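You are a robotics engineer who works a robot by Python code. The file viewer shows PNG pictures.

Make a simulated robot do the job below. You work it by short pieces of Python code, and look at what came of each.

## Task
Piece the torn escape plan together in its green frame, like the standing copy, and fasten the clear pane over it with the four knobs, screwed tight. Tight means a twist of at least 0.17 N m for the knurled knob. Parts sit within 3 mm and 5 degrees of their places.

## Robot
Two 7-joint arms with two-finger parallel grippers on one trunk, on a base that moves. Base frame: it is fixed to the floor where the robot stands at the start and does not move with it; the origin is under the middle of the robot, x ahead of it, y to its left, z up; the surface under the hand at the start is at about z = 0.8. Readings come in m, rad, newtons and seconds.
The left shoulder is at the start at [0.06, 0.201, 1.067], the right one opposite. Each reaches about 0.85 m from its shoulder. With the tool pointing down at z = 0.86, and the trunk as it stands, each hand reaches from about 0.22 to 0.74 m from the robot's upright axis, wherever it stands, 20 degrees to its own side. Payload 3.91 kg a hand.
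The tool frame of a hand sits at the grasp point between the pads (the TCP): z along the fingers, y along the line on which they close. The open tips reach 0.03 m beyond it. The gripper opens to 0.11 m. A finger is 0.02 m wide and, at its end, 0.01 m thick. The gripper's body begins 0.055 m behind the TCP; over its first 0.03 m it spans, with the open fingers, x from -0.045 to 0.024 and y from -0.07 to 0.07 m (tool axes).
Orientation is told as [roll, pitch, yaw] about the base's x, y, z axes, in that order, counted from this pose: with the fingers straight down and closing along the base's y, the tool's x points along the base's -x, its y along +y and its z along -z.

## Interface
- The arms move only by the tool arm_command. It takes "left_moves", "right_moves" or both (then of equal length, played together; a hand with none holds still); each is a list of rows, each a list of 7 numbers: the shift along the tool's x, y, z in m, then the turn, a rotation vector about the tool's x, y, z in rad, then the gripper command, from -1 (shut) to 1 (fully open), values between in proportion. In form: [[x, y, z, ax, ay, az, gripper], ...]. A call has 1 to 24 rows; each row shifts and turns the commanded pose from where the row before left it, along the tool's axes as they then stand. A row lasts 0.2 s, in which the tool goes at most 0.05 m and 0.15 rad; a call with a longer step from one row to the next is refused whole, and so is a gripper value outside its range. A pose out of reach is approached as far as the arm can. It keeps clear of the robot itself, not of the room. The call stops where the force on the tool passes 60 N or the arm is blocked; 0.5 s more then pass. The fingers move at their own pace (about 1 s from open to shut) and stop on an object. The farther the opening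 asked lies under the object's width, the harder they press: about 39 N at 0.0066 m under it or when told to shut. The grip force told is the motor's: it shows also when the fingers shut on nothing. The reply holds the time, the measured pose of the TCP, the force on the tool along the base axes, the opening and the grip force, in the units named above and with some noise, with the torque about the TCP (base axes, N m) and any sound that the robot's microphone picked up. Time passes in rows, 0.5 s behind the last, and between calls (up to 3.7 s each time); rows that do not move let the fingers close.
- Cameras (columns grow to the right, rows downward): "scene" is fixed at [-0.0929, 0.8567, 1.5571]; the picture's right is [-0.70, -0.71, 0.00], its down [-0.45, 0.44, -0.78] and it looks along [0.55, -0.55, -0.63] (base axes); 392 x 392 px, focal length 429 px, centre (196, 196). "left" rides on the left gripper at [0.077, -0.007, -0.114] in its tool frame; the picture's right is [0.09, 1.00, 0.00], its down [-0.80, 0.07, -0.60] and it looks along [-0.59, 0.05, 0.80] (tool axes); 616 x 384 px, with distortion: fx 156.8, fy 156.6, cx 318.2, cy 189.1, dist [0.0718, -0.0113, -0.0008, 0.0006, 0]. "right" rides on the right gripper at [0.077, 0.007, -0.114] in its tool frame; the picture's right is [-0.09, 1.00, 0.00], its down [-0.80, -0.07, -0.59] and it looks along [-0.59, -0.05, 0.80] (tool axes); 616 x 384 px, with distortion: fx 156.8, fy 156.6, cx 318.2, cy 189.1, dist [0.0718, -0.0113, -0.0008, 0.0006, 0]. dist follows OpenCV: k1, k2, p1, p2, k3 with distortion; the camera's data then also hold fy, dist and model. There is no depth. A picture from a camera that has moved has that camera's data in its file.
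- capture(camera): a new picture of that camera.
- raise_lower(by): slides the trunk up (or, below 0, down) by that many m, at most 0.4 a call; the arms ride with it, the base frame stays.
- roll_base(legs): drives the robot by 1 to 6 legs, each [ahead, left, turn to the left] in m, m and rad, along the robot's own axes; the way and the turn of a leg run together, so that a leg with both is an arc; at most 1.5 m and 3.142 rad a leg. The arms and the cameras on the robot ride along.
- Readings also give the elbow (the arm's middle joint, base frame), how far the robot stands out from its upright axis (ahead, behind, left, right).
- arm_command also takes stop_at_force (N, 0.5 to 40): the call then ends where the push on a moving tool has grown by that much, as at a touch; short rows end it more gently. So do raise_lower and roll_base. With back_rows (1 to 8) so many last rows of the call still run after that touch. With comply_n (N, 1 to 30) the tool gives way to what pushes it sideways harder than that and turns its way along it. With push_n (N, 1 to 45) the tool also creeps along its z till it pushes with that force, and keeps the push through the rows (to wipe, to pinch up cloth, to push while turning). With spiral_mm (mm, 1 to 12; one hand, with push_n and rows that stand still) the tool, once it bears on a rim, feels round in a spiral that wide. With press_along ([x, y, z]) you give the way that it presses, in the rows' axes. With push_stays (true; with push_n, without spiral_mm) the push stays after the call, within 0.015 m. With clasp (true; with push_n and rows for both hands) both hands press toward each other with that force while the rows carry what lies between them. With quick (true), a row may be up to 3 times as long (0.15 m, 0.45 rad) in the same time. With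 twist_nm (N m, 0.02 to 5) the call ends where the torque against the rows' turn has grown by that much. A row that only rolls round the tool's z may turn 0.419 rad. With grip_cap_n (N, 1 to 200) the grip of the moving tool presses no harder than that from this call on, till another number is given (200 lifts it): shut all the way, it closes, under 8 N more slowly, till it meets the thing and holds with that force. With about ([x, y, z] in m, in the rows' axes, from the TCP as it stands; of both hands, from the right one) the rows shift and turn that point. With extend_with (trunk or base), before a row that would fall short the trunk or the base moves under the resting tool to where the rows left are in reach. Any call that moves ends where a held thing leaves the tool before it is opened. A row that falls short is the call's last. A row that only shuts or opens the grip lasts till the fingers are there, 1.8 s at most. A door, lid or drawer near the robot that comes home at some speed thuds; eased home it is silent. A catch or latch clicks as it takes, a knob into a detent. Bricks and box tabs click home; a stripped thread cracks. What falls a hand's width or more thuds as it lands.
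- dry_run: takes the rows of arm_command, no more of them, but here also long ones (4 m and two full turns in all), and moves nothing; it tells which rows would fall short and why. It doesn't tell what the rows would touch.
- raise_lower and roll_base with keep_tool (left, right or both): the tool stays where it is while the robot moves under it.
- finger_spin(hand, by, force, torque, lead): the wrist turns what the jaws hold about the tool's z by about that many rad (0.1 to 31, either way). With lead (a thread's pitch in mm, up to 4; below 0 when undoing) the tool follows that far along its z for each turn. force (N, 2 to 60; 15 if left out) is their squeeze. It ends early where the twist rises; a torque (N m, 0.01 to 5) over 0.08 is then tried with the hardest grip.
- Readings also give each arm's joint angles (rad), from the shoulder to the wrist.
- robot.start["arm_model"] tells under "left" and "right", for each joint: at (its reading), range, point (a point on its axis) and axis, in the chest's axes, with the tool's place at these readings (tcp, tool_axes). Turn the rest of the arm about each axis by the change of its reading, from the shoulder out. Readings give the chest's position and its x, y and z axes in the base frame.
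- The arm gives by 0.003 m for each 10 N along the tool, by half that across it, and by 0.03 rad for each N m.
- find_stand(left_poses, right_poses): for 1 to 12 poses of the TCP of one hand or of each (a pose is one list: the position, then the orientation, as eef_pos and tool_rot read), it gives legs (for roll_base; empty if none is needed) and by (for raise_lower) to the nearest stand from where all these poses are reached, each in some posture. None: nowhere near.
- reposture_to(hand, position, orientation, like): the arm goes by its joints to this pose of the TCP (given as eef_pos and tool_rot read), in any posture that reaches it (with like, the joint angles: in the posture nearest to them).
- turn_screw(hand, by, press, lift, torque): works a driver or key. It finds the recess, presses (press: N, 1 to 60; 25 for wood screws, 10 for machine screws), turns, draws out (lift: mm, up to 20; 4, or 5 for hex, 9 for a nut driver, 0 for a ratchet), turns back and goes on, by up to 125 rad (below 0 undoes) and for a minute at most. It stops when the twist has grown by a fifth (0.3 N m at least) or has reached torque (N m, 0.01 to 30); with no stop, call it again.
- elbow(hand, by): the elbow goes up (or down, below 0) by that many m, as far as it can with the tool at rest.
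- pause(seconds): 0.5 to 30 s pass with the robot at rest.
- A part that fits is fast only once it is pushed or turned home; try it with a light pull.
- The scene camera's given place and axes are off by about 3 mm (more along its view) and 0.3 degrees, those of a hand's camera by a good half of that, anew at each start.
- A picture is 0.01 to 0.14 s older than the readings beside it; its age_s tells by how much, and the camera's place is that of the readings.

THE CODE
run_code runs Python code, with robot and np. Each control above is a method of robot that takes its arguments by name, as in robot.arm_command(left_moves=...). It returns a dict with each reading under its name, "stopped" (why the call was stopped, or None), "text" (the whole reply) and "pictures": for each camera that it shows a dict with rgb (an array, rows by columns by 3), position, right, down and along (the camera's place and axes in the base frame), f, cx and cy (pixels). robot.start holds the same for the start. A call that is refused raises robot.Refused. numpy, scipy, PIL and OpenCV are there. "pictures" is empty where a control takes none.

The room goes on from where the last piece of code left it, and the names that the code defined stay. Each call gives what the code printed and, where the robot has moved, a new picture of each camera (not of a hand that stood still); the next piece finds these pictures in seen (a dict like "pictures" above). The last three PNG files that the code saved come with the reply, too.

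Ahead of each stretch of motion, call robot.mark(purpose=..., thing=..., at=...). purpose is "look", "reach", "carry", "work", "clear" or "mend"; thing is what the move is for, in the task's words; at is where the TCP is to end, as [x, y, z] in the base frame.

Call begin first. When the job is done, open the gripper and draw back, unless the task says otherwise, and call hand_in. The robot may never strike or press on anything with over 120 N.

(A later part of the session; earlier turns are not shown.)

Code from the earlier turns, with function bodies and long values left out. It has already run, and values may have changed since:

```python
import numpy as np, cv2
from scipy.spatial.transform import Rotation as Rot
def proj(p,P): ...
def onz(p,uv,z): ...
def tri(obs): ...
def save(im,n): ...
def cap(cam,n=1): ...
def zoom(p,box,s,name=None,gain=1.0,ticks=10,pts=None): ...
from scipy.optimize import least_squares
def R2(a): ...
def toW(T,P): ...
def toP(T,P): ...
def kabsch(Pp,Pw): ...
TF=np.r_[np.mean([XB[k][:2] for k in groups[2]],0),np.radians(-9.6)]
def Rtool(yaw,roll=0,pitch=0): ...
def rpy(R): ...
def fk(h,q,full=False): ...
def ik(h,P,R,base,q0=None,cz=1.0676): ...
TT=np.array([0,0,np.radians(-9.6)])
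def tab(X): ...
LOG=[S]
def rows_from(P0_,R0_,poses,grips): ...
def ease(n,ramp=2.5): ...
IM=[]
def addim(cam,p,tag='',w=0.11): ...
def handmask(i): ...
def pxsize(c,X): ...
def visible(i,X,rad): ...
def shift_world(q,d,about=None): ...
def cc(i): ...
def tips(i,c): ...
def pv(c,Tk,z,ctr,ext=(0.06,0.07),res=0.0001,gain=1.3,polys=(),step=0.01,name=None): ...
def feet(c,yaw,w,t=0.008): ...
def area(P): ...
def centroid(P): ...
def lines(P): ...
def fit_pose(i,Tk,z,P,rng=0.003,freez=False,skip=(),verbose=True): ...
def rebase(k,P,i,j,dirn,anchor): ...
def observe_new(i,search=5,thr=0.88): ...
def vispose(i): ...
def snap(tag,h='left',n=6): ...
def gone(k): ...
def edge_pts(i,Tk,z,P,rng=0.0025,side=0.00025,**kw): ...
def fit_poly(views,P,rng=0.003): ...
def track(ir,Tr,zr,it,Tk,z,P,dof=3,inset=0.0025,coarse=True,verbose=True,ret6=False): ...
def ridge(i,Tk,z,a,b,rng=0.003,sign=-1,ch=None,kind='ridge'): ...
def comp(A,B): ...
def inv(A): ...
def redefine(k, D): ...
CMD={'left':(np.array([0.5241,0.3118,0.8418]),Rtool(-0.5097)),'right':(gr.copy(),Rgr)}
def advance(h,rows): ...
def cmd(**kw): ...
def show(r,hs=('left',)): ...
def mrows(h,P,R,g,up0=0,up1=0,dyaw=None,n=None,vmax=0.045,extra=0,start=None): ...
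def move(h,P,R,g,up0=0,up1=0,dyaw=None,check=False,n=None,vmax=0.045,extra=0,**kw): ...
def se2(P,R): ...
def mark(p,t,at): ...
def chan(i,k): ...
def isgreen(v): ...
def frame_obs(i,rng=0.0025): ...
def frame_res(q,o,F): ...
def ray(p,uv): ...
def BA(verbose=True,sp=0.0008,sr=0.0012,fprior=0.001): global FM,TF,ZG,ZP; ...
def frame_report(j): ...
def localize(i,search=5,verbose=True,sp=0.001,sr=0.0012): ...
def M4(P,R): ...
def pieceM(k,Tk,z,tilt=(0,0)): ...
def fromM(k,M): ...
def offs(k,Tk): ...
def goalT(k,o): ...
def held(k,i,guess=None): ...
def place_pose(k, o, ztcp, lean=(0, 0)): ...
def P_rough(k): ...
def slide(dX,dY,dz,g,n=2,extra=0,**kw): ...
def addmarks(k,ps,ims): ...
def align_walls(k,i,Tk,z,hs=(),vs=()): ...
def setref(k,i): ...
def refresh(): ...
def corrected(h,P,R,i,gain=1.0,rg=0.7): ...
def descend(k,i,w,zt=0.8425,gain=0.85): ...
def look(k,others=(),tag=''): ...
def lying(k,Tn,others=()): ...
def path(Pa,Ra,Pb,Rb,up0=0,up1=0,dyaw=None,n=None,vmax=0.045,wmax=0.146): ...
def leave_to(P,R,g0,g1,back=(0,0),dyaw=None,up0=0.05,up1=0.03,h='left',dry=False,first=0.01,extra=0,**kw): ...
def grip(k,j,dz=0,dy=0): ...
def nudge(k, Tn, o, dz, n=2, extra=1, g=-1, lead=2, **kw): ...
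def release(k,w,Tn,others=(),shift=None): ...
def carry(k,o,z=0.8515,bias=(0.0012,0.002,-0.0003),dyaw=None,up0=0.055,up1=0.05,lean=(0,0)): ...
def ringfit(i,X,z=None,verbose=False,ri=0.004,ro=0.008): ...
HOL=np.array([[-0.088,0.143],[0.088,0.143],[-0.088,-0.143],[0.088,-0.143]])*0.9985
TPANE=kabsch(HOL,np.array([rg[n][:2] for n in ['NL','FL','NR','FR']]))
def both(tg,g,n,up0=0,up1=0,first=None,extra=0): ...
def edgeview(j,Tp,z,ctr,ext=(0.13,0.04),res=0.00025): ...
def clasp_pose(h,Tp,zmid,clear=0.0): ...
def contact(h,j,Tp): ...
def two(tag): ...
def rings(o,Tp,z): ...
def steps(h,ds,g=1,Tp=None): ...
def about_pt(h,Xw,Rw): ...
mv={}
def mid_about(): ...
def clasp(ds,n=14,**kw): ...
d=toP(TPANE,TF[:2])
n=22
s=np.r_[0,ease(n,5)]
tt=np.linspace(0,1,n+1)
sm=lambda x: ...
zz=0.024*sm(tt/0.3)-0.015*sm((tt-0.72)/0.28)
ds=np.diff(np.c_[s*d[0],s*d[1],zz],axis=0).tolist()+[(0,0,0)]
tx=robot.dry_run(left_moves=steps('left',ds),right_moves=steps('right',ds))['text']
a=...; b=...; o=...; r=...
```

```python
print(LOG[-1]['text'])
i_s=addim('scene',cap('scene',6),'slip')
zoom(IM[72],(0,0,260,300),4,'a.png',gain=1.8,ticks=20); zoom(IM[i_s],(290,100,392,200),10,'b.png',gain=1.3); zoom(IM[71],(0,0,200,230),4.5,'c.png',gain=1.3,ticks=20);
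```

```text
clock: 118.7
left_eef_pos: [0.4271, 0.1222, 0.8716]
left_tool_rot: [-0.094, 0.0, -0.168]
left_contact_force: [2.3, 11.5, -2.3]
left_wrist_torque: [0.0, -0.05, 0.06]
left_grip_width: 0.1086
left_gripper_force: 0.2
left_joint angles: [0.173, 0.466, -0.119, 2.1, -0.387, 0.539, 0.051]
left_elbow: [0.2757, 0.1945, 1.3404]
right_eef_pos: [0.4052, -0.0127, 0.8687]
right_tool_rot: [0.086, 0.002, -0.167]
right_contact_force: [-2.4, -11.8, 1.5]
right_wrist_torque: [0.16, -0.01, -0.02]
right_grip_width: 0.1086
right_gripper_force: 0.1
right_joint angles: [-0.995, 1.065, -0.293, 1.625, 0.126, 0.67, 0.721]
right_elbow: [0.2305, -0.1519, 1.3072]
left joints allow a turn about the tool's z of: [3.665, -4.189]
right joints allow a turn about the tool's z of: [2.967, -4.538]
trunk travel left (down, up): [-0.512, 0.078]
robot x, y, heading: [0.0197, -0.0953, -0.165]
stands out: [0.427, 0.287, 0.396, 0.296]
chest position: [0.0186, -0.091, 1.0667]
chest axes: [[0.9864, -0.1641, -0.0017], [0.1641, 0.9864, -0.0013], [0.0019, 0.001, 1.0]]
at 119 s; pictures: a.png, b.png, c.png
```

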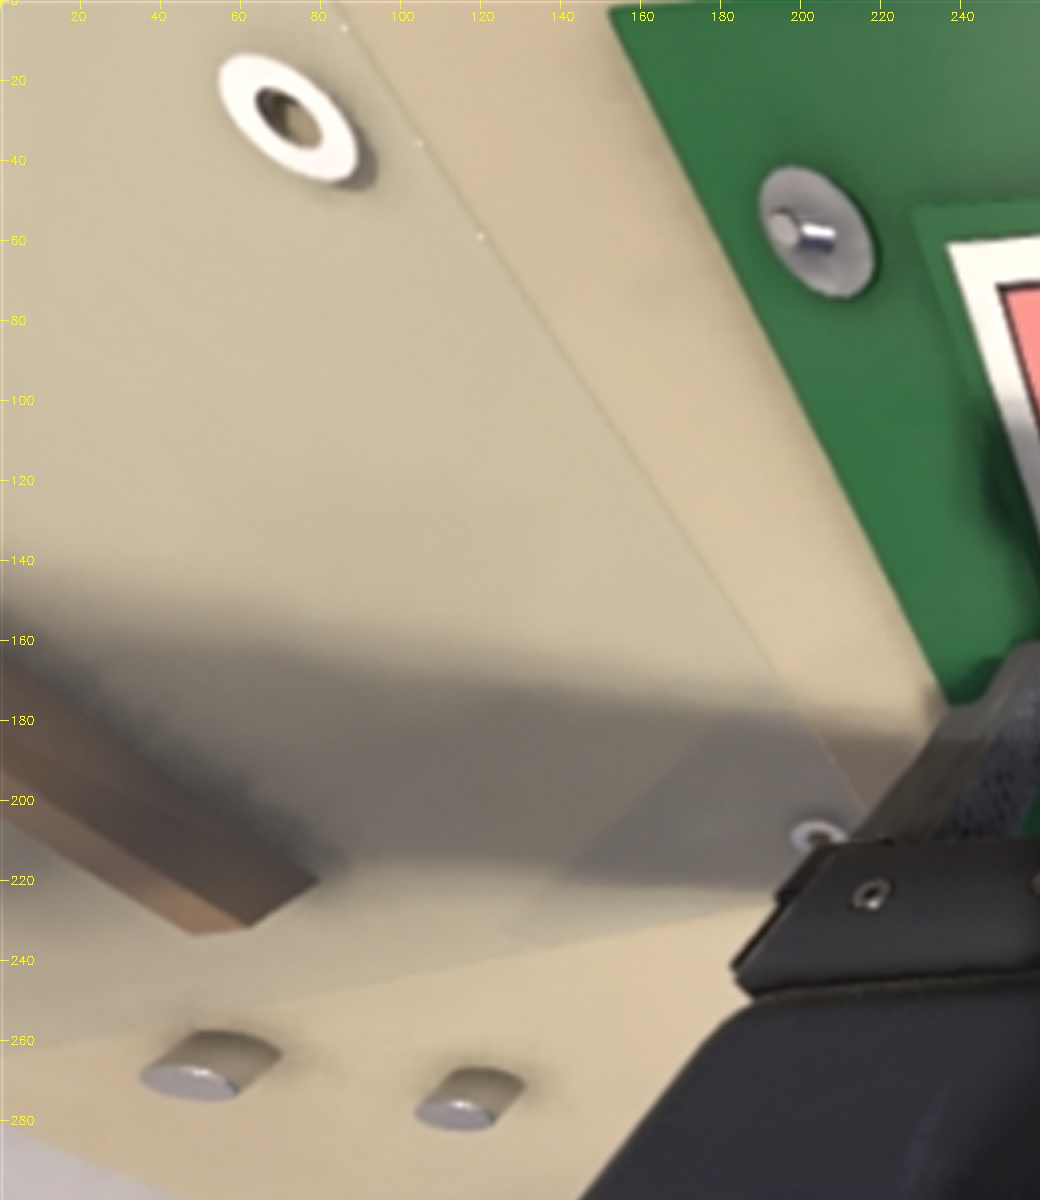

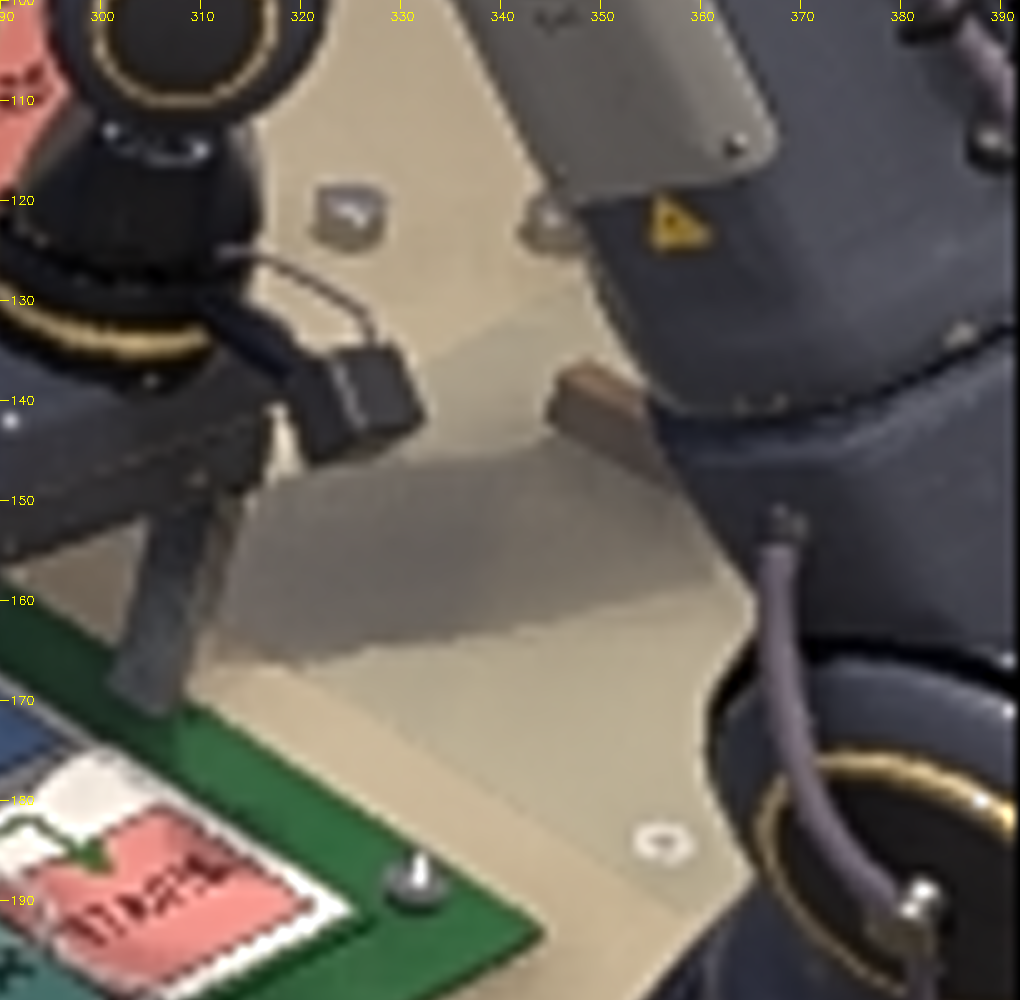

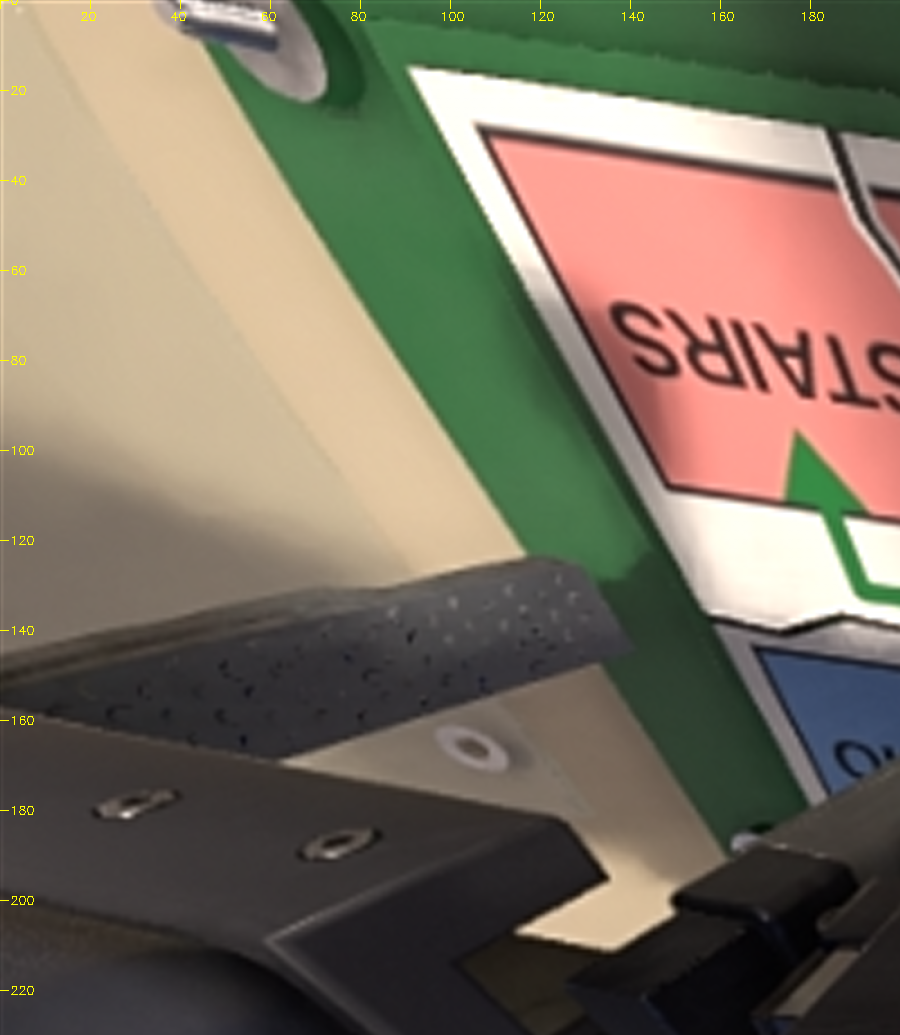

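```python
X,e=tri([(cc(72),np.array((72.3,29.6))),(cc(73),np.array((356.3,184.2)))]); print('NL',tab(X),e); XNL=X
X,e=tri([(cc(72),np.array((204.8,209.2))),(cc(71),np.array((105.2,166.4)))]); print('FL',tab(X),e); XFL=X
u,_=ringfit(72,XNL,verbose=True); u2,_=ringfit(71,XFL,verbose=True)
for z in (0.807,0.809,0.811): print(z,tab(onz(cc(72),u,z)),tab(onz(cc(71),u2,z)))
print('bar',tab(onz(cc(72),[(79.8,219.8)],0.8035)),tab(onz(cc(72),[(62,231.8),(49,233.8)],0.8205)),tab(onz(cc(48),[(75.5,197)],0.8035)),tab(onz(cc(48),[(55,208.2),(39.5,207.5)],0.8205)))
X,e=tri([(cc(72),np.array((62,231.8))),(cc(48),np.array((55,208.2))),(cc(63),np.array((296.5,200)))]); print('bar top',tab(X),e)
X,e=tri([(cc(72),np.array((79.8,219.8))),(cc(48),np.array((75.5,197))),(cc(73),np.array((344.5,141.8)))]); print('bar foot',tab(X),e)
a=zoom(IM[69],(350,140,410,200),11,gain=2.2,ticks=10); b=zoom(IM[70],(230,140,290,200),11,gain=2.6,ticks=10); save(np.hstack([a,b]),'a.png')
a=zoom(IM[69],(0,90,200,220),3.7,gain=1.6,ticks=20); b=zoom(IM[67],(0,90,200,220),3.7,gain=1.6,ticks=20); save(np.hstack([a,b]),'b.png')
```

```text
NL [[ 0.2909 -0.1043  0.806 ]] [array([-0.64, -0.17]), array([-0.08,  0.06])]
FL [[ 0.4671 -0.1061  0.8056]] [array([0.02, 0.27]), array([ 0.06, -0.27])]
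72 [0.01 0.05 4.15 8.5  0.59] 0.79
71 [-0.05 -0.69  6.86  6.87  3.69] 0.68
0.807 [[ 0.2911 -0.1033  0.807 ]] [[ 0.466  -0.1044  0.807 ]]
0.809 [[ 0.2915 -0.1016  0.809 ]] [[ 0.4645 -0.101   0.809 ]]
0.811 [[ 0.2918 -0.0998  0.811 ]] [[ 0.4629 -0.0977  0.811 ]]
bar [[ 0.4593 -0.2552  0.8035]] [[ 0.4613 -0.2592  0.8205]
 [ 0.4618 -0.274   0.8205]] [[ 0.4589 -0.2547  0.8035]] [[ 0.462  -0.2592  0.8205]
 [ 0.462  -0.2748  0.8205]]
bar top [[ 0.4614 -0.2589  0.8205]] [array([0.26, 0.04]), array([-0.26, -0.38]), array([0.  , 0.22])]
bar foot [[ 0.4655 -0.2676  0.797 ]] [array([-0.15,  0.84]), array([-0.98,  0.2 ]), array([-0.02,  0.49])]
at 119 s; pictures: a.png, b.png
```

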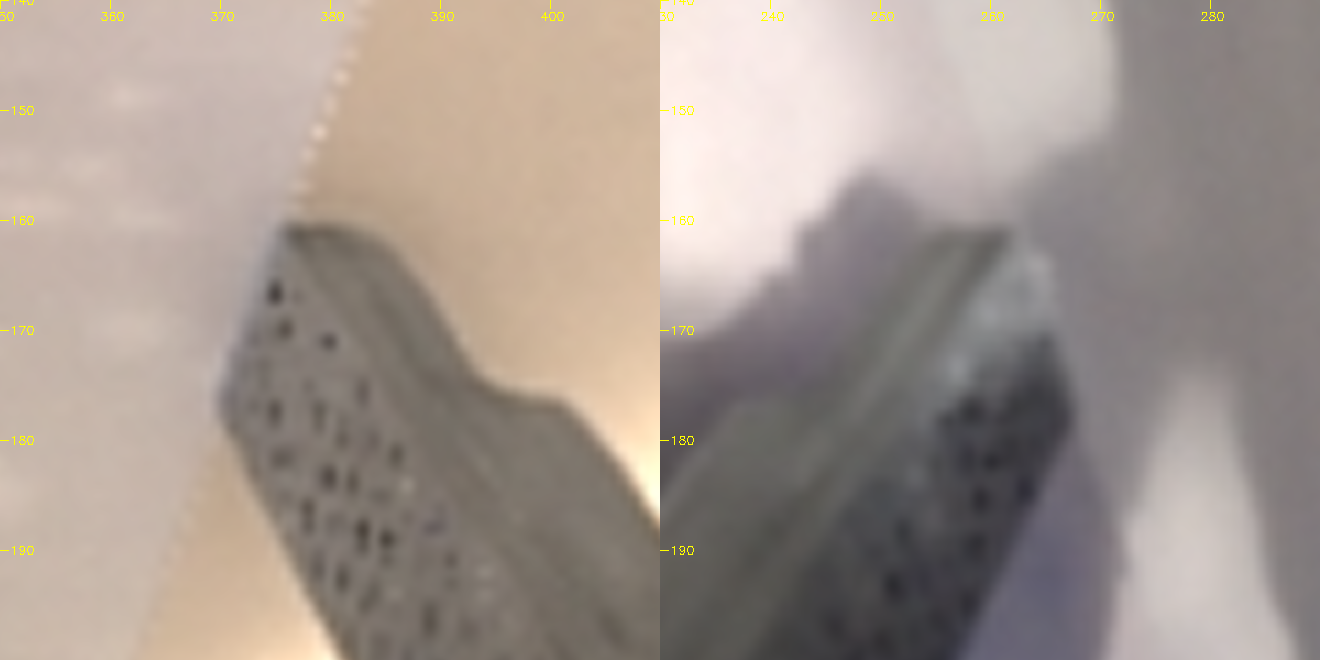

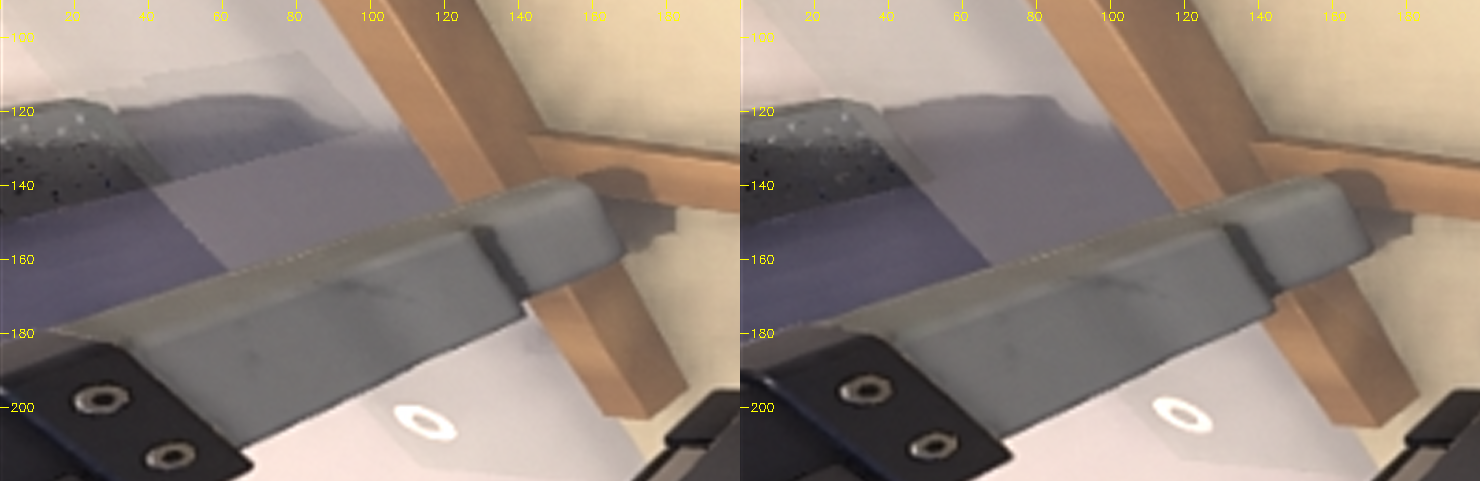

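```python
dY=np.r_[R2(TF[2])@[0,1.0],0]; dXv=np.r_[R2(TF[2])@[1.0,0],0]
CMD['left']=(vispose(71)[0]-[-0.0012,0.0004,0]-dY*0.0018,CMD['left'][1]); CMD['right']=(vispose(72)[0]-[0.0005,0,-0.003]+dY*0.0018,CMD['right'][1])
TILT=np.radians(15)
def hook_pose(h,a,b,z,tilt=None,yaw=None):
    s=1 if h=='left' else -1; R=Rtool(TF[2] if yaw is None else yaw,roll=-s*(TILT if tilt is None else tilt))
    return np.r_[toW(TT,(a,b)),z]-R@np.array([0,s*0.055,0.03]),R
def tipat(h,j,Tp=TT):
    s=1 if h=='left' else -1; P,R=vispose(j); X=P+R@np.array([0,s*0.055,0.03]); Xi=P+R@np.array([0,-s*0.055,0.03]); q=np.r_[toP(Tp,X[:2]),X[2]]
    print(h,'outer tip',q.round(4),'inner tip z',Xi[2].round(4),'rpy',np.degrees(rpy(R)-[0,0,TF[2]]).round(2)); return q
tg={'left':hook_pose('left',0.380,-0.080,0.812),'right':hook_pose('right',0.376,-0.476,0.838)}
for h in tg:
    q,e=ik(h,*tg[h],(0.018,-0.091,-0.165),q0=LOG[-2][h+'_joint angles']); js=fk(h,q,True)[2]; print(h,q.round(2),round(e,4),[toP(TT,toW(np.array([0.018,-0.091,-0.165]),js[a][:2])).round(3) for a in (3,5)])
mv=both(tg,1,17,up0=0.06,up1={'left':0.06,'right':0.07},extra=1); print({a:np.abs(b).max(0).round(3) for a,b in mv.items()})
for h,s in (('left',1),('right',-1)):
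    ps=path(*CMD[h],*tg[h],0.06,0.06 if s>0 else 0.07,n=17); print(h,[tuple(tab(P+R@np.array([0,s*0.055,0.03]))[0,1:].round(3).tolist()) for P,R in ps])
print(robot.dry_run(**mv)['text'])
```

```text
left [-0.49  0.85  0.05  2.03 -0.36  0.33  0.86] 0.0 [array([0.315, 0.078]), array([ 0.38 , -0.072])]
right [ 0.29  0.41 -0.34  2.03  0.1   0.67 -0.66] 0.0 [array([ 0.222, -0.431]), array([ 0.376, -0.484])]
{'left_moves': array([0.002, 0.027, 0.015, 0.011, 0.   , 0.   , 1.   ]), 'right_moves': array([0.002, 0.038, 0.016, 0.011, 0.   , 0.   , 1.   ])}
left [(0.242, 0.839), (0.238, 0.847), (0.222, 0.857), (0.199, 0.864), (0.173, 0.868), (0.145, 0.87), (0.117, 0.871), (0.09, 0.87), (0.062, 0.867), (0.034, 0.864), (0.008, 0.859), (-0.018, 0.853), (-0.042, 0.846), (-0.062, 0.836), (-0.076, 0.823), (-0.08, 0.815), (-0.08, 0.812)]
right [(0.003, 0.842), (-0.006, 0.852), (-0.034, 0.864), (-0.068, 0.872), (-0.104, 0.878), (-0.142, 0.882), (-0.179, 0.885), (-0.217, 0.886), (-0.255, 0.887), (-0.294, 0.886), (-0.332, 0.884), (-0.369, 0.881), (-0.406, 0.875), (-0.441, 0.867), (-0.468, 0.853), (-0.476, 0.842), (-0.476, 0.838)]
every row is in reach
at 119 s; pictures: scene
```

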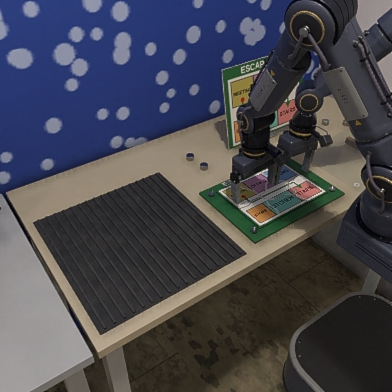

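```python
mark('mend','clear pane',hook_pose('left',0.380,-0.148,0.8005)[0])
r=cmd(**mv); show(r,('left','right')); print(r['stands out'],tab(r['right_elbow']))
o=two('mend')
for h in o: tipat(h,o[h])
u,X=ringfit(o['left'],XNL,0.806,verbose=True); print(tab(X))
X,e=tri([(cc(o['left']),u),(cc(72),ringfit(72,XNL,0.806)[0])]); print(tab(X),e)
zoom(IM[o['left']],(0,0,616,230),2.4,'a.png',ticks=20,gain=1.2); zoom(IM[o['right']],(0,0,616,230),2.4,'b.png',ticks=20,gain=1.8);
```

```text
clock 122.5
left [0.3489, -0.1909, 0.8547] [-0.259, 0.007, -0.174] F [-0.6, 0.6, -0.5] T [-0.03, -0.01, -0.01] w 0.1097 0.1 q [-0.543, 0.85, 0.005, 2.032, -0.25, 0.323, 0.778]
right [0.3008, -0.4865, 0.8794] [0.26, -0.004, -0.17] F [0.2, 0.6, -1.2] T [0.02, -0.02, -0.03] w 0.1103 0.0 q [0.243, 0.419, -0.379, 2.037, 0.126, 0.66, -0.681]
[0.403, 0.287, 0.296, 0.454] [[ 0.2262 -0.4275  1.3464]]
im 74 marks 3 [ 9  0  0 29 20] med 0.41 d [ 0.98 -0.04  0.82  0.15  1.06  0.65] pose [ 0.35   -0.1898  0.8554] [-14.77   0.44  -9.84] vs CMD [-3.72 -2.86  0.24] [ 0.3   0.4  -0.12]
im 75 marks 2 [16  7  0 17  0] med 0.26 d [-0.5  -1.57  0.89 -0.07 -0.29 -0.46] pose [ 0.3013 -0.4872  0.879 ] [14.87 -0.22 -9.7 ] vs CMD [ 2.32  0.16 -2.26] [-0.16 -0.19  0.02]
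left outer tip [ 0.3766 -0.0833  0.8124] inner tip z 0.8405 rpy [-14.77   0.44  -0.12]
right outer tip [ 0.3784 -0.4756  0.8358] inner tip z 0.8641 rpy [14.87 -0.22  0.02]
74 [0.13 0.34 3.99 7.94 0.3 ] 0.88
[[ 0.291  -0.1039  0.806 ]]
[[ 0.291  -0.1039  0.8063]] [array([ 0.01, -0.03]), array([0.02, 0.03])]
at 123 s; pictures: scene, right, left, a.png, b.png
```

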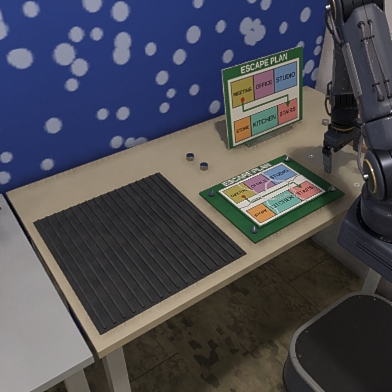

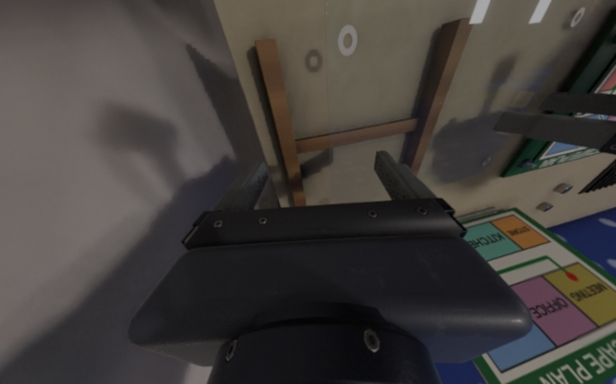

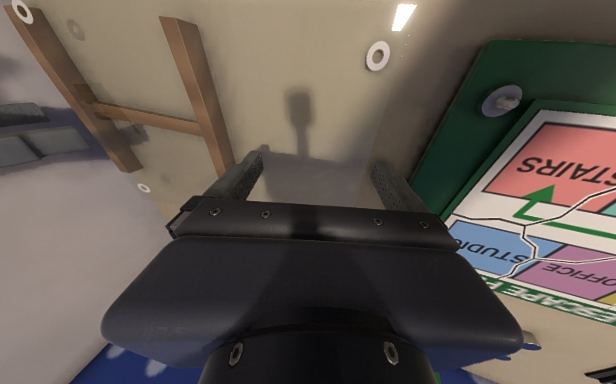

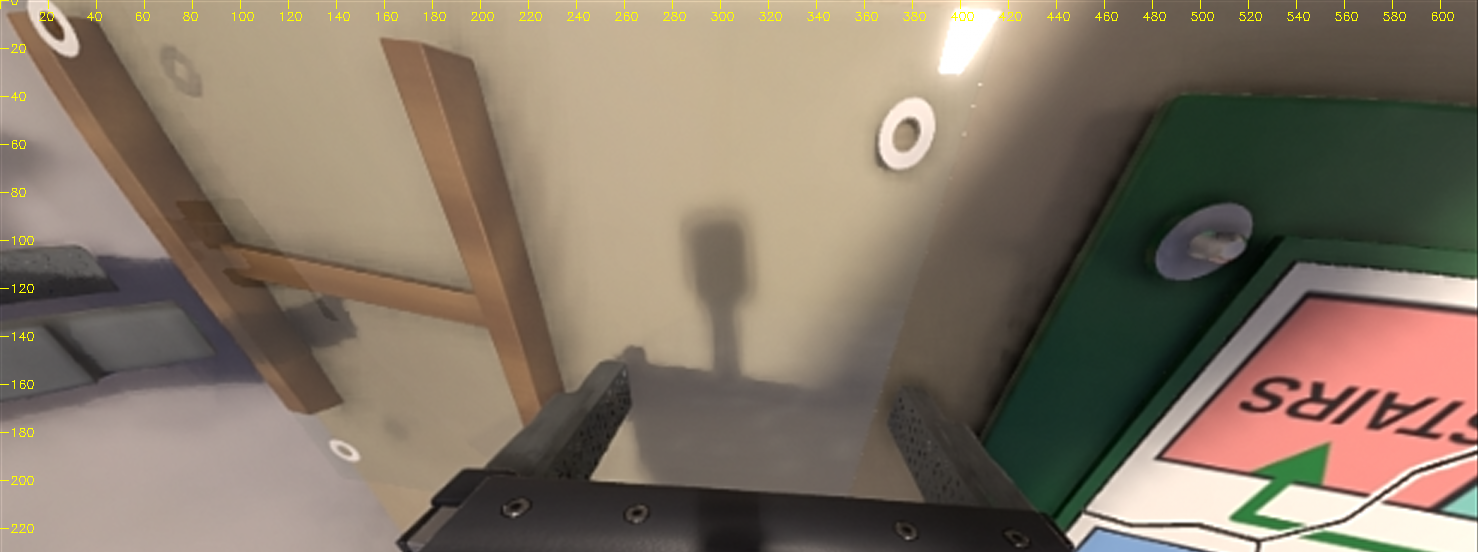

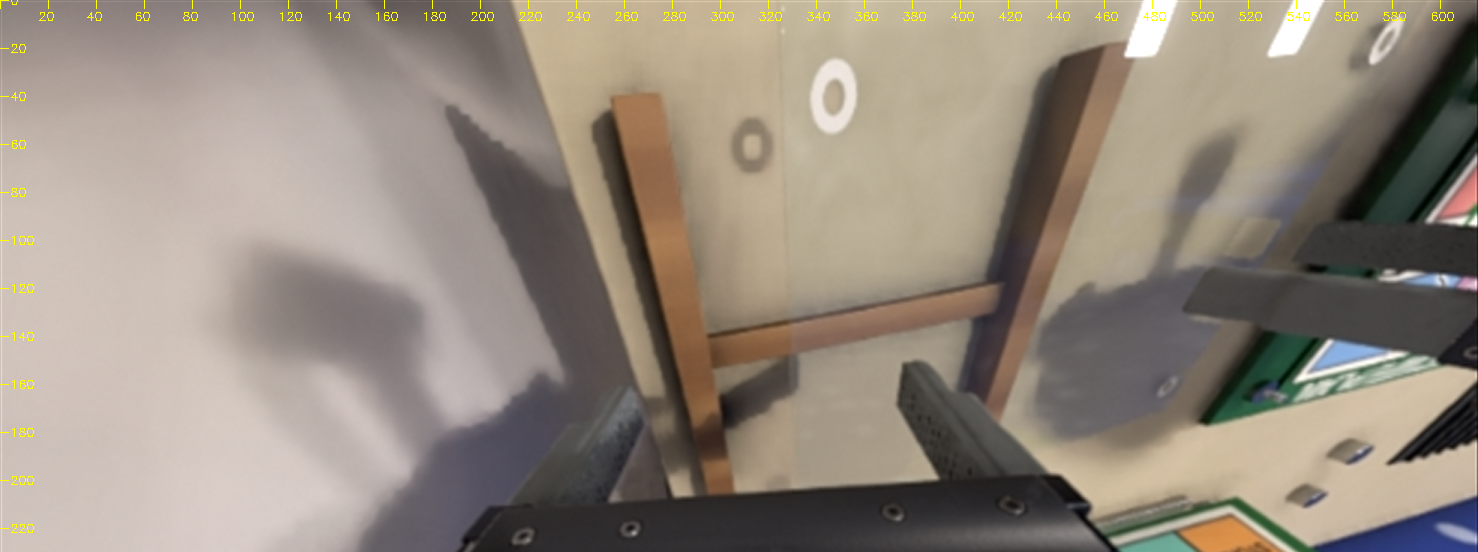

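```python
e=np.diff(np.r_[0,ease(7)])
r=cmd(left_moves=steps('left',[(0.002*a,0.0005*a,-0.008*a) for a in e]),right_moves=steps('right',[(0,0,-0.032*a) for a in e])); show(r,('left','right'))
o=two('rock')
for h in o: tipat(h,o[h])
def ring3(o,X,both_=True):
    ob=[]
    for h,j in o.items():
        uv=proj(cc(j),X)
        if 8<uv[0]<608 and 8<uv[1]<200 and visible(j,X,0.008): ob.append((cc(j),ringfit(j,X)[0]))
    if len(ob)==2: Xn,e=tri(ob); print('  ring',tab(Xn),np.array(e).ravel()); return Xn
    Xn=onz(*ob[0],X[2])[0]; print('  ring (one view)',tab(Xn)); return Xn
ring3(o,np.r_[XNL[:2],0.813])
zoom(IM[o['left']],(0,0,616,230),2.4,'a.png',ticks=20,gain=1.2); zoom(IM[o['right']],(400,0,616,200),4.5,'b.png',ticks=20,gain=1.8);
```

```text
clock 124.3
left [0.3525, -0.1931, 0.8466] [-0.259, 0.007, -0.172] F [0.3, -0.3, 0.8] T [-0.01, -0.02, -0.03] w 0.1097 0.1 q [-0.539, 0.876, 0.0, 2.021, -0.251, 0.305, 0.775]
right [0.2995, -0.4849, 0.848] [0.256, -0.003, -0.17] F [-0.2, -0.6, 0.4] T [0.03, -0.03, 0.02] w 0.1103 0.1 q [0.283, 0.508, -0.367, 2.039, 0.188, 0.572, -0.754]
im 76 marks 1 [ 8  0  0 29 20] med 0.47 d [ 0.68  1.31  0.65 -1.32  0.82  0.84] pose [ 0.3518 -0.1912  0.847 ] [-14.76   0.41  -9.85] vs CMD [-3.9  -4.35 -0.25] [ 0.3   0.37 -0.13]
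im 77 marks 0 [16  1  0  6  1] med 0.17 d [-0.22 -0.07 -0.16  0.19 -0.18 -0.21] pose [ 0.2997 -0.4863  0.8482] [14.82 -0.26 -9.81] vs CMD [ 0.67  1.   -1.06] [-0.22 -0.23 -0.09]
left outer tip [ 0.3787 -0.0843  0.8039] inner tip z 0.832 rpy [-14.76   0.41  -0.13]
right outer tip [ 0.3766 -0.475   0.8051] inner tip z 0.8332 rpy [14.82 -0.26 -0.09]
  ring (one view) [[ 0.2912 -0.1034  0.813 ]]
at 124 s; pictures: scene, right, left, a.png, b.png
```

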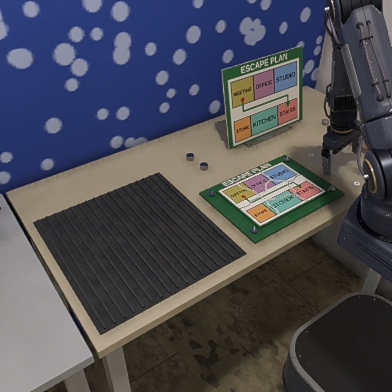

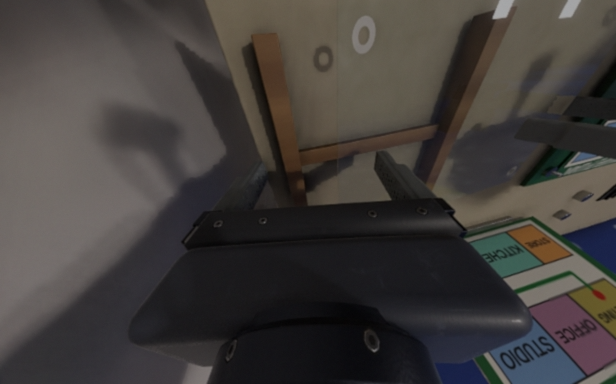

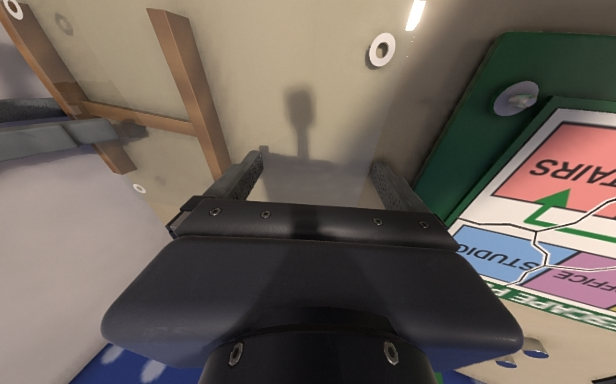

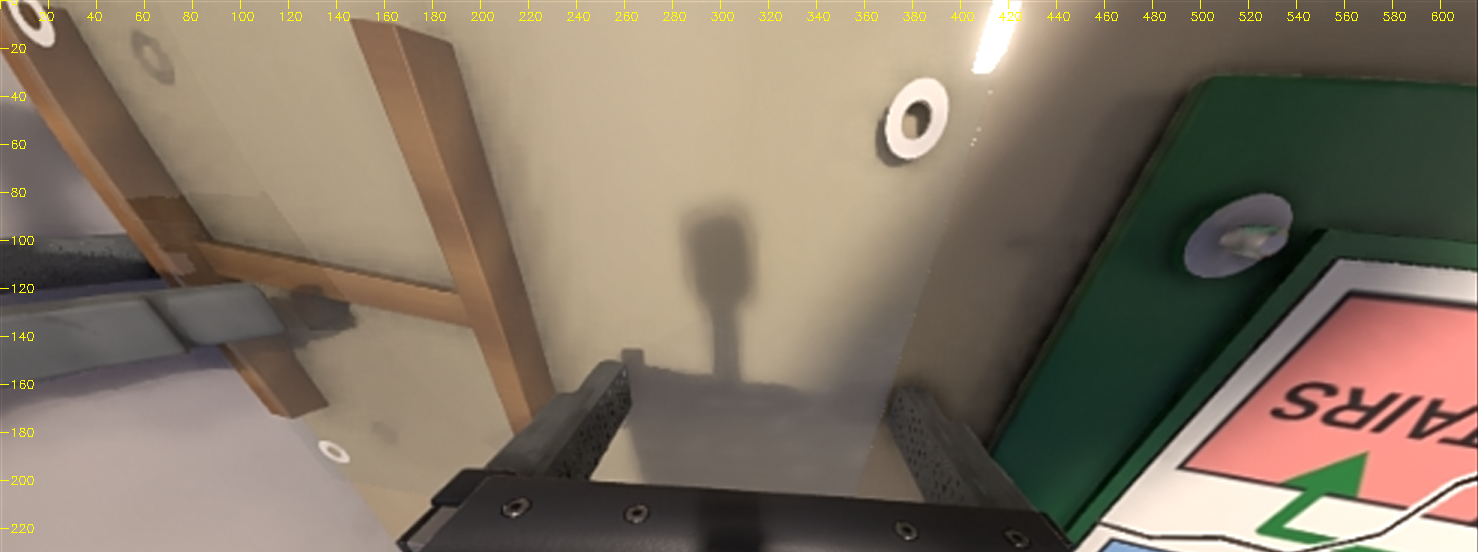

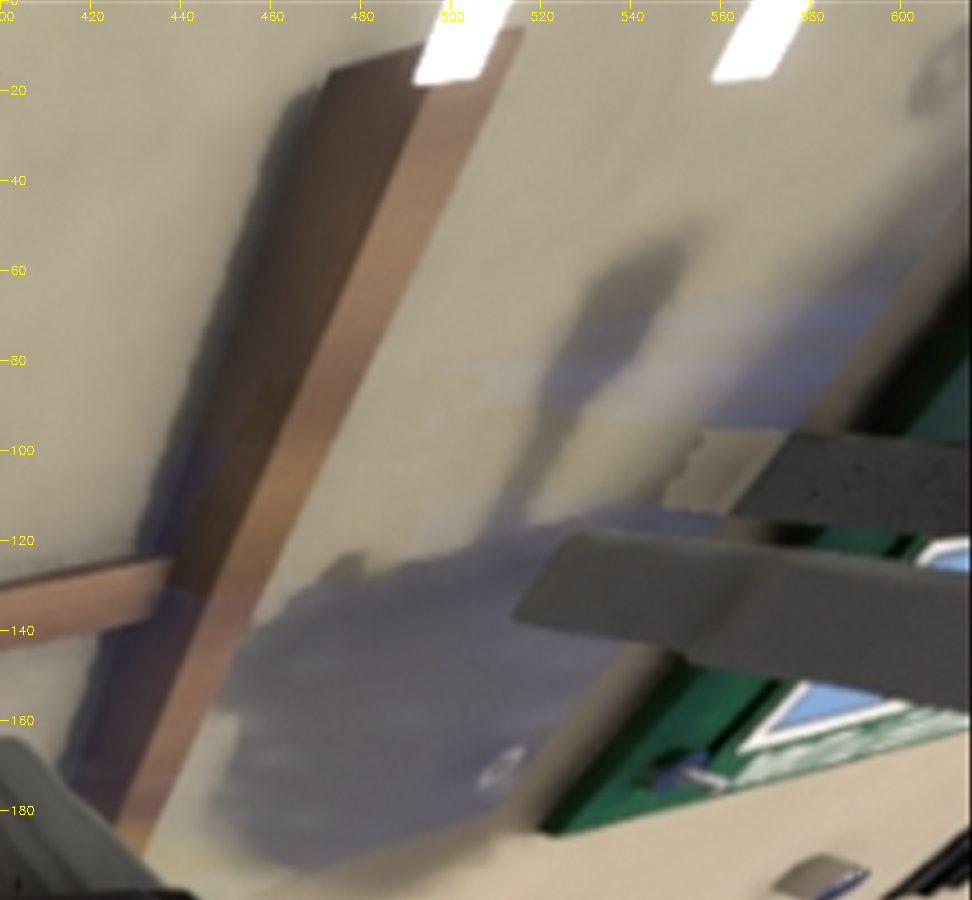

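```python
def z_from(j,uv,xy):
    c=cc(j); d=ray(c,uv)[0]; t=(np.array(xy)-c['position'][:2])@d[:2]/(d[:2]@d[:2]); return c['position']+t*d
print(tab(z_from(77,(511.5,170.5),toW(TT,(0.467,-0.1057)))),tab(z_from(75,(486.6,160.8),toW(TT,(0.467,-0.1057)))))
e=np.diff(np.r_[0,ease(12)]); zl=np.diff(np.r_[0,sm((np.cumsum(e)-0.08)/0.8)]); zr=np.diff(np.r_[0,sm((np.cumsum(e)-0.3)/0.7)])
r=cmd(left_moves=steps('left',[(0,0,0)]*2+[(0,-0.064*a,0.0075*b) for a,b in zip(e,zl)]+[(0,0.0015,0),(0,0,0)]),
      right_moves=steps('right',[(0,0,-0.0022),(0,0,0)]+[(0.002*a,0,0.009*b) for a,b in zip(e,zr)]+[(0,0,0)]*2)); show(r,('left','right'))
o=two('pushed')
for h in o: tipat(h,o[h])
a=zoom(IM[o['left']],(0,0,616,230),2.4,ticks=20,gain=1.2); b=zoom(IM[o['right']],(0,0,616,230),2.4,ticks=20,gain=1.8); save(np.vstack([a,b]),'a.png')
```

```text
[[ 0.4665 -0.1055  0.8111]] [[ 0.4667 -0.1056  0.8066]]
clock 127.8
left [0.3424, -0.2527, 0.8525] [-0.259, 0.007, -0.172] F [0.0, -0.2, -0.6] T [-0.02, -0.01, -0.04] w 0.1097 0.0 q [-0.67, 0.951, 0.009, 1.883, -0.202, 0.375, 0.86]
right [0.3019, -0.4856, 0.8537] [0.256, -0.003, -0.17] F [-0.1, -0.3, 0.0] T [-0.02, -0.01, 0.02] w 0.1103 0.2 q [0.271, 0.492, -0.374, 2.035, 0.178, 0.592, -0.74]
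im 78 marks 1 [ 0  2  0 41  0] med 0.16 d [-0.29  1.52 -0.67  0.22  1.67 -0.25] pose [ 0.342  -0.2516  0.8535] [-14.82   0.33  -9.89] vs CMD [-3.19 -3.19 -1.2 ] [ 0.23  0.3  -0.17]
im 79 marks 0 [16  6  0  7  0] med 0.14 d [ 0.2  -0.63 -0.12  0.51  0.26  0.79] pose [ 0.3017 -0.4867  0.8547] [14.75 -0.26 -9.76] vs CMD [ 0.68  0.93 -1.29] [-0.29 -0.21 -0.04]
left outer tip [ 0.3791 -0.1455  0.8104] inner tip z 0.8386 rpy [-14.82   0.33  -0.17]
right outer tip [ 0.3787 -0.4752  0.8117] inner tip z 0.8397 rpy [14.75 -0.26 -0.04]
at 128 s; pictures: scene, right, left, a.png
```

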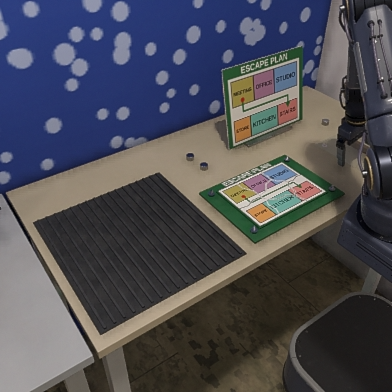

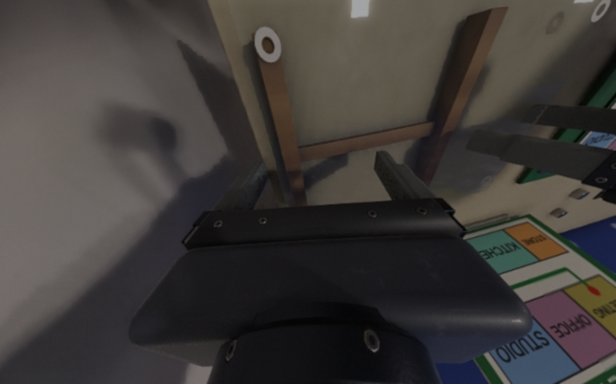

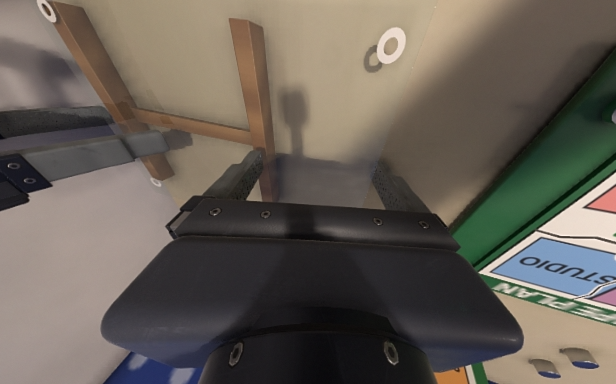

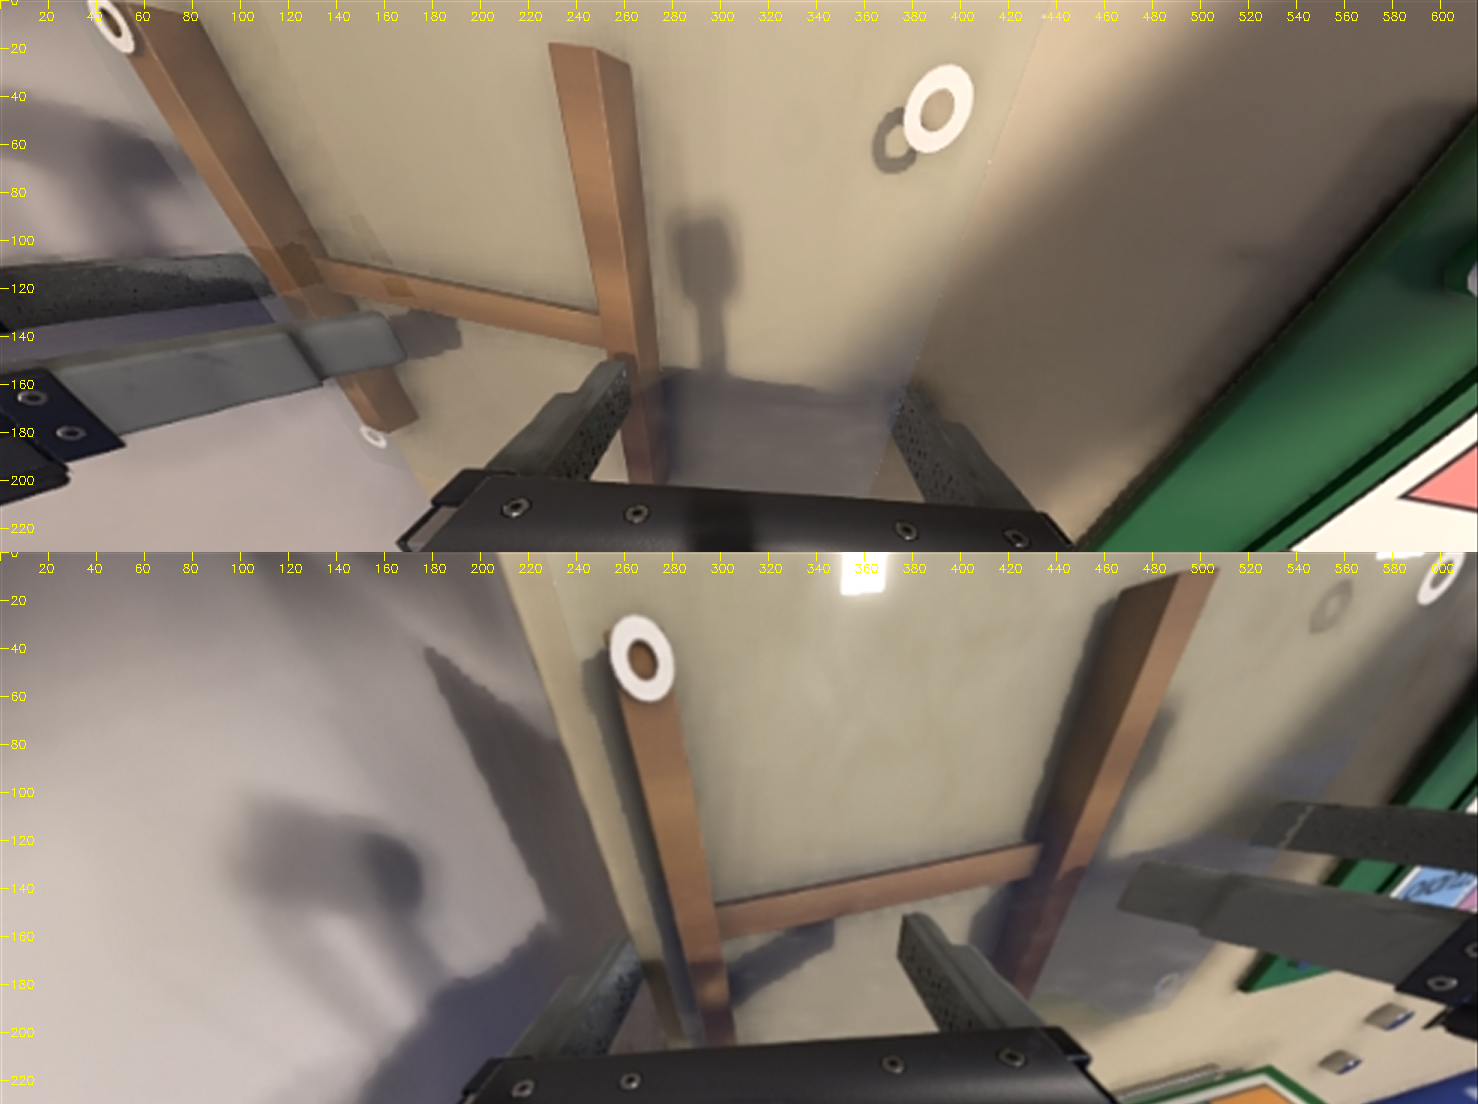

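```python
def ringat(j,uv,z): u,X=ringfit(j,onz(cc(j),uv,z)[0],z); return u,X
uNL,XNL=ringat(78,(391,45),0.8247); uNR,XNR=ringat(79,(267.5,44.5),0.8247); print(tab(XNL),tab(XNR),np.linalg.norm(XNL-XNR))
TPANE=kabsch(HOL[[0,2]],np.array([XNL[:2],XNR[:2]])); print(toP(TT,TPANE[:2]),np.degrees(TPANE[2]-TF[2]))
uFR,X=ringat(78,(155.7,181.5),0.8247); print(tab(z_from(78,uFR,toW(TPANE,HOL[3]))))
uFL,X=ringat(79,(486,181),0.8247); print(tab(z_from(79,uFL,toW(TPANE,HOL[1]))))
print(tab(z_from(79,(600.5,10),XNL[:2])),tab(z_from(78,(46,10.5),XNR[:2])))
```

```text
[[ 0.2903 -0.1603  0.8247]] [[ 0.2887 -0.4457  0.8247]] 0.2854273298858037
[ 0.37735881 -0.30350135] -0.20405258384200903
[[ 0.4635 -0.4473  0.8242]]
[[ 0.4672 -0.1619  0.8248]]
[[ 0.2912 -0.1603  0.8247]] [[ 0.2888 -0.4457  0.8247]]
at 128 s; pictures: none, as the robot has not moved
```

```python
e=np.diff(np.r_[0,ease(4)])
r=cmd(left_moves=steps('left',[(-0.0015*a,0,0.001*a) for a in e]),right_moves=steps('right',[(-0.0012*a,0.013*a,0) for a in e])); show(r,('left','right'))
o=two('hooked')
for h in o: tipat(h,o[h])
u0=[ringfit(o['left'],XNL)[0],ringfit(o['right'],XNR)[0]]; print(u0)
mark('carry','clear pane',hook_pose('right',0.3997,0.1225-0.158,0.8135)[0])
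r=clasp([(0,0,0)]*4+[(0,0,0.002),(0,0,0.004),(0,0,0.004),(0,0,0.004),(0,0,0.002)],n=20)
o=two('lifted2')
for h in o: tipat(h,o[h])
def pane_pose(o,Tp,z):
    """fit the pane (x,y,yaw,z and two tilts) to the eyelets seen by both hands"""
    ob=[]
    for h,j in o.items():
        for nm,hp in zip(['NL','FL','NR','FR'],HOL):
            X=np.r_[toW(Tp,hp),z]; uv=proj(cc(j),X)
            if 8<uv[0]<608 and 7<uv[1]<200 and not handmask(j)[int(uv[1]),int(uv[0])]:
                u,Xn=ringfit(j,X,z)
                if np.linalg.norm(Xn-X)<0.006: ob.append((j,nm,hp,u,0.15 if (h[0].upper()==nm[1] and nm[0]=='N') else 0.5))
    f=lambda x:np.r_[np.concatenate([(proj(cc(j),np.r_[toW(x[:3],hp),x[3]+hp@x[4:]])-u)/s for j,nm,hp,u,s in ob]),x[4:]/0.05]
    s=least_squares(f,np.r_[Tp,z,0,0],x_scale='jac',loss='soft_l1',f_scale=2); x=s.x
    print('pane',toP(TT,x[:2]).round(4),'in frame mm',(toP(TF,x[:2])*1000).round(2),'deg',np.degrees(x[2]-TF[2]).round(2),'z',x[3].round(4),'tilt',np.degrees(x[4:]).round(2),[(a[0],a[1],a[3].round(1).tolist()) for a in ob],s.fun[:-2].round(1))
    return x
x=pane_pose(o,TPANE,0.8247+0.016)
a=zoom(IM[o['left']],(0,0,616,230),2.4,ticks=20,gain=1.2); b=zoom(IM[o['right']],(0,0,616,230),2.4,ticks=20,gain=1.8); save(np.vstack([a,b]),'a.png')
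```

```text
clock 128.8
left [0.3402, -0.2528, 0.8527] [-0.259, 0.007, -0.172] F [0.0, 0.0, 0.2] T [-0.01, 0.01, -0.03] w 0.1097 0.0 q [-0.675, 0.949, 0.007, 1.888, -0.201, 0.374, 0.864]
right [0.3019, -0.4746, 0.8542] [0.256, -0.003, -0.17] F [-1.4, 0.2, 0.0] T [0.05, -0.01, 0.01] w 0.1103 0.1 q [0.243, 0.489, -0.372, 2.065, 0.178, 0.567, -0.714]
im 80 marks 0 [ 0  3  0 42  3] med 0.14 d [-0.43  0.07  0.7  -1.57  0.16 -1.19] pose [ 0.3401 -0.251   0.8535] [-14.77   0.33  -9.92] vs CMD [-3.59 -2.89 -2.26] [ 0.29  0.28 -0.2 ]
im 81 marks 0 [14  6  0 10  0] med 0.15 d [-0.29 -0.76  0.    0.44  0.08  0.14] pose [ 0.302  -0.474   0.8547] [14.72 -0.27 -9.79] vs CMD [ 0.    0.61 -1.35] [-0.32 -0.21 -0.07]
left outer tip [ 0.3772 -0.1453  0.8104] inner tip z 0.8385 rpy [-14.77   0.33  -0.2 ]
right outer tip [ 0.3769 -0.4626  0.8117] inner tip z 0.8396 rpy [14.72 -0.27 -0.07]
[array([389.24349809,  50.47293288]), array([248.96843379,  50.06491636])]
clock 131.1
left [0.3397, -0.2528, 0.8663] [-0.226, 0.013, -0.17] F [3.6, 20.7, -1.3] T [0.54, -0.19, 0.04] w 0.1098 0.2 q [-0.707, 0.922, -0.002, 1.869, -0.194, 0.445, 0.881]
right [0.304, -0.4725, 0.8698] [0.228, -0.011, -0.173] F [-3.4, -20.5, -1.8] T [-0.6, 0.2, 0.04] w 0.1104 0.3 q [0.175, 0.44, -0.408, 2.079, 0.131, 0.585, -0.642]
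im 82 marks 2 [ 1  6  0 49 14] med 0.31 d [ 0.31 -0.79  0.47 -0.1   0.15  0.78] pose [ 0.3399 -0.2526  0.8683] [-13.14   0.69  -9.73] vs CMD [-3.77 -4.49 -3.37] [ 1.95  0.37 -0.02]
im 83 marks 0 [10  6  0 14  0] med 0.3 d [-1.   -0.96 -0.37  0.97 -0.6  -0.64] pose [ 0.3045 -0.4731  0.8708] [13.19 -0.4  -9.82] vs CMD [ 2.5   1.51 -1.2 ] [-1.85 -0.09 -0.1 ]
left outer tip [ 0.3769 -0.1457  0.8266] inner tip z 0.8516 rpy [-13.14   0.69  -0.  ]
right outer tip [ 0.3793 -0.4624  0.8291] inner tip z 0.8542 rpy [13.19 -0.4  -0.09]
pane [ 0.3782 -0.3028] in frame mm [ -20.64 -425.43] deg 0.31 z 0.8412 tilt [-0.31 -0.51] [(82, 'NL', [390.4, 50.1]), (82, 'NR', [31.8, 11.6]), (82, 'FR', [149.0, 187.4]), (83, 'FL', [483.9, 182.6]), (83, 'NR', [246.6, 49.8])] [-0.9  0.  -0.5  3.5  2.2  1.9  1.4 -0.8  0.5 -0.9]
at 131 s; pictures: scene, right, left, a.png
```

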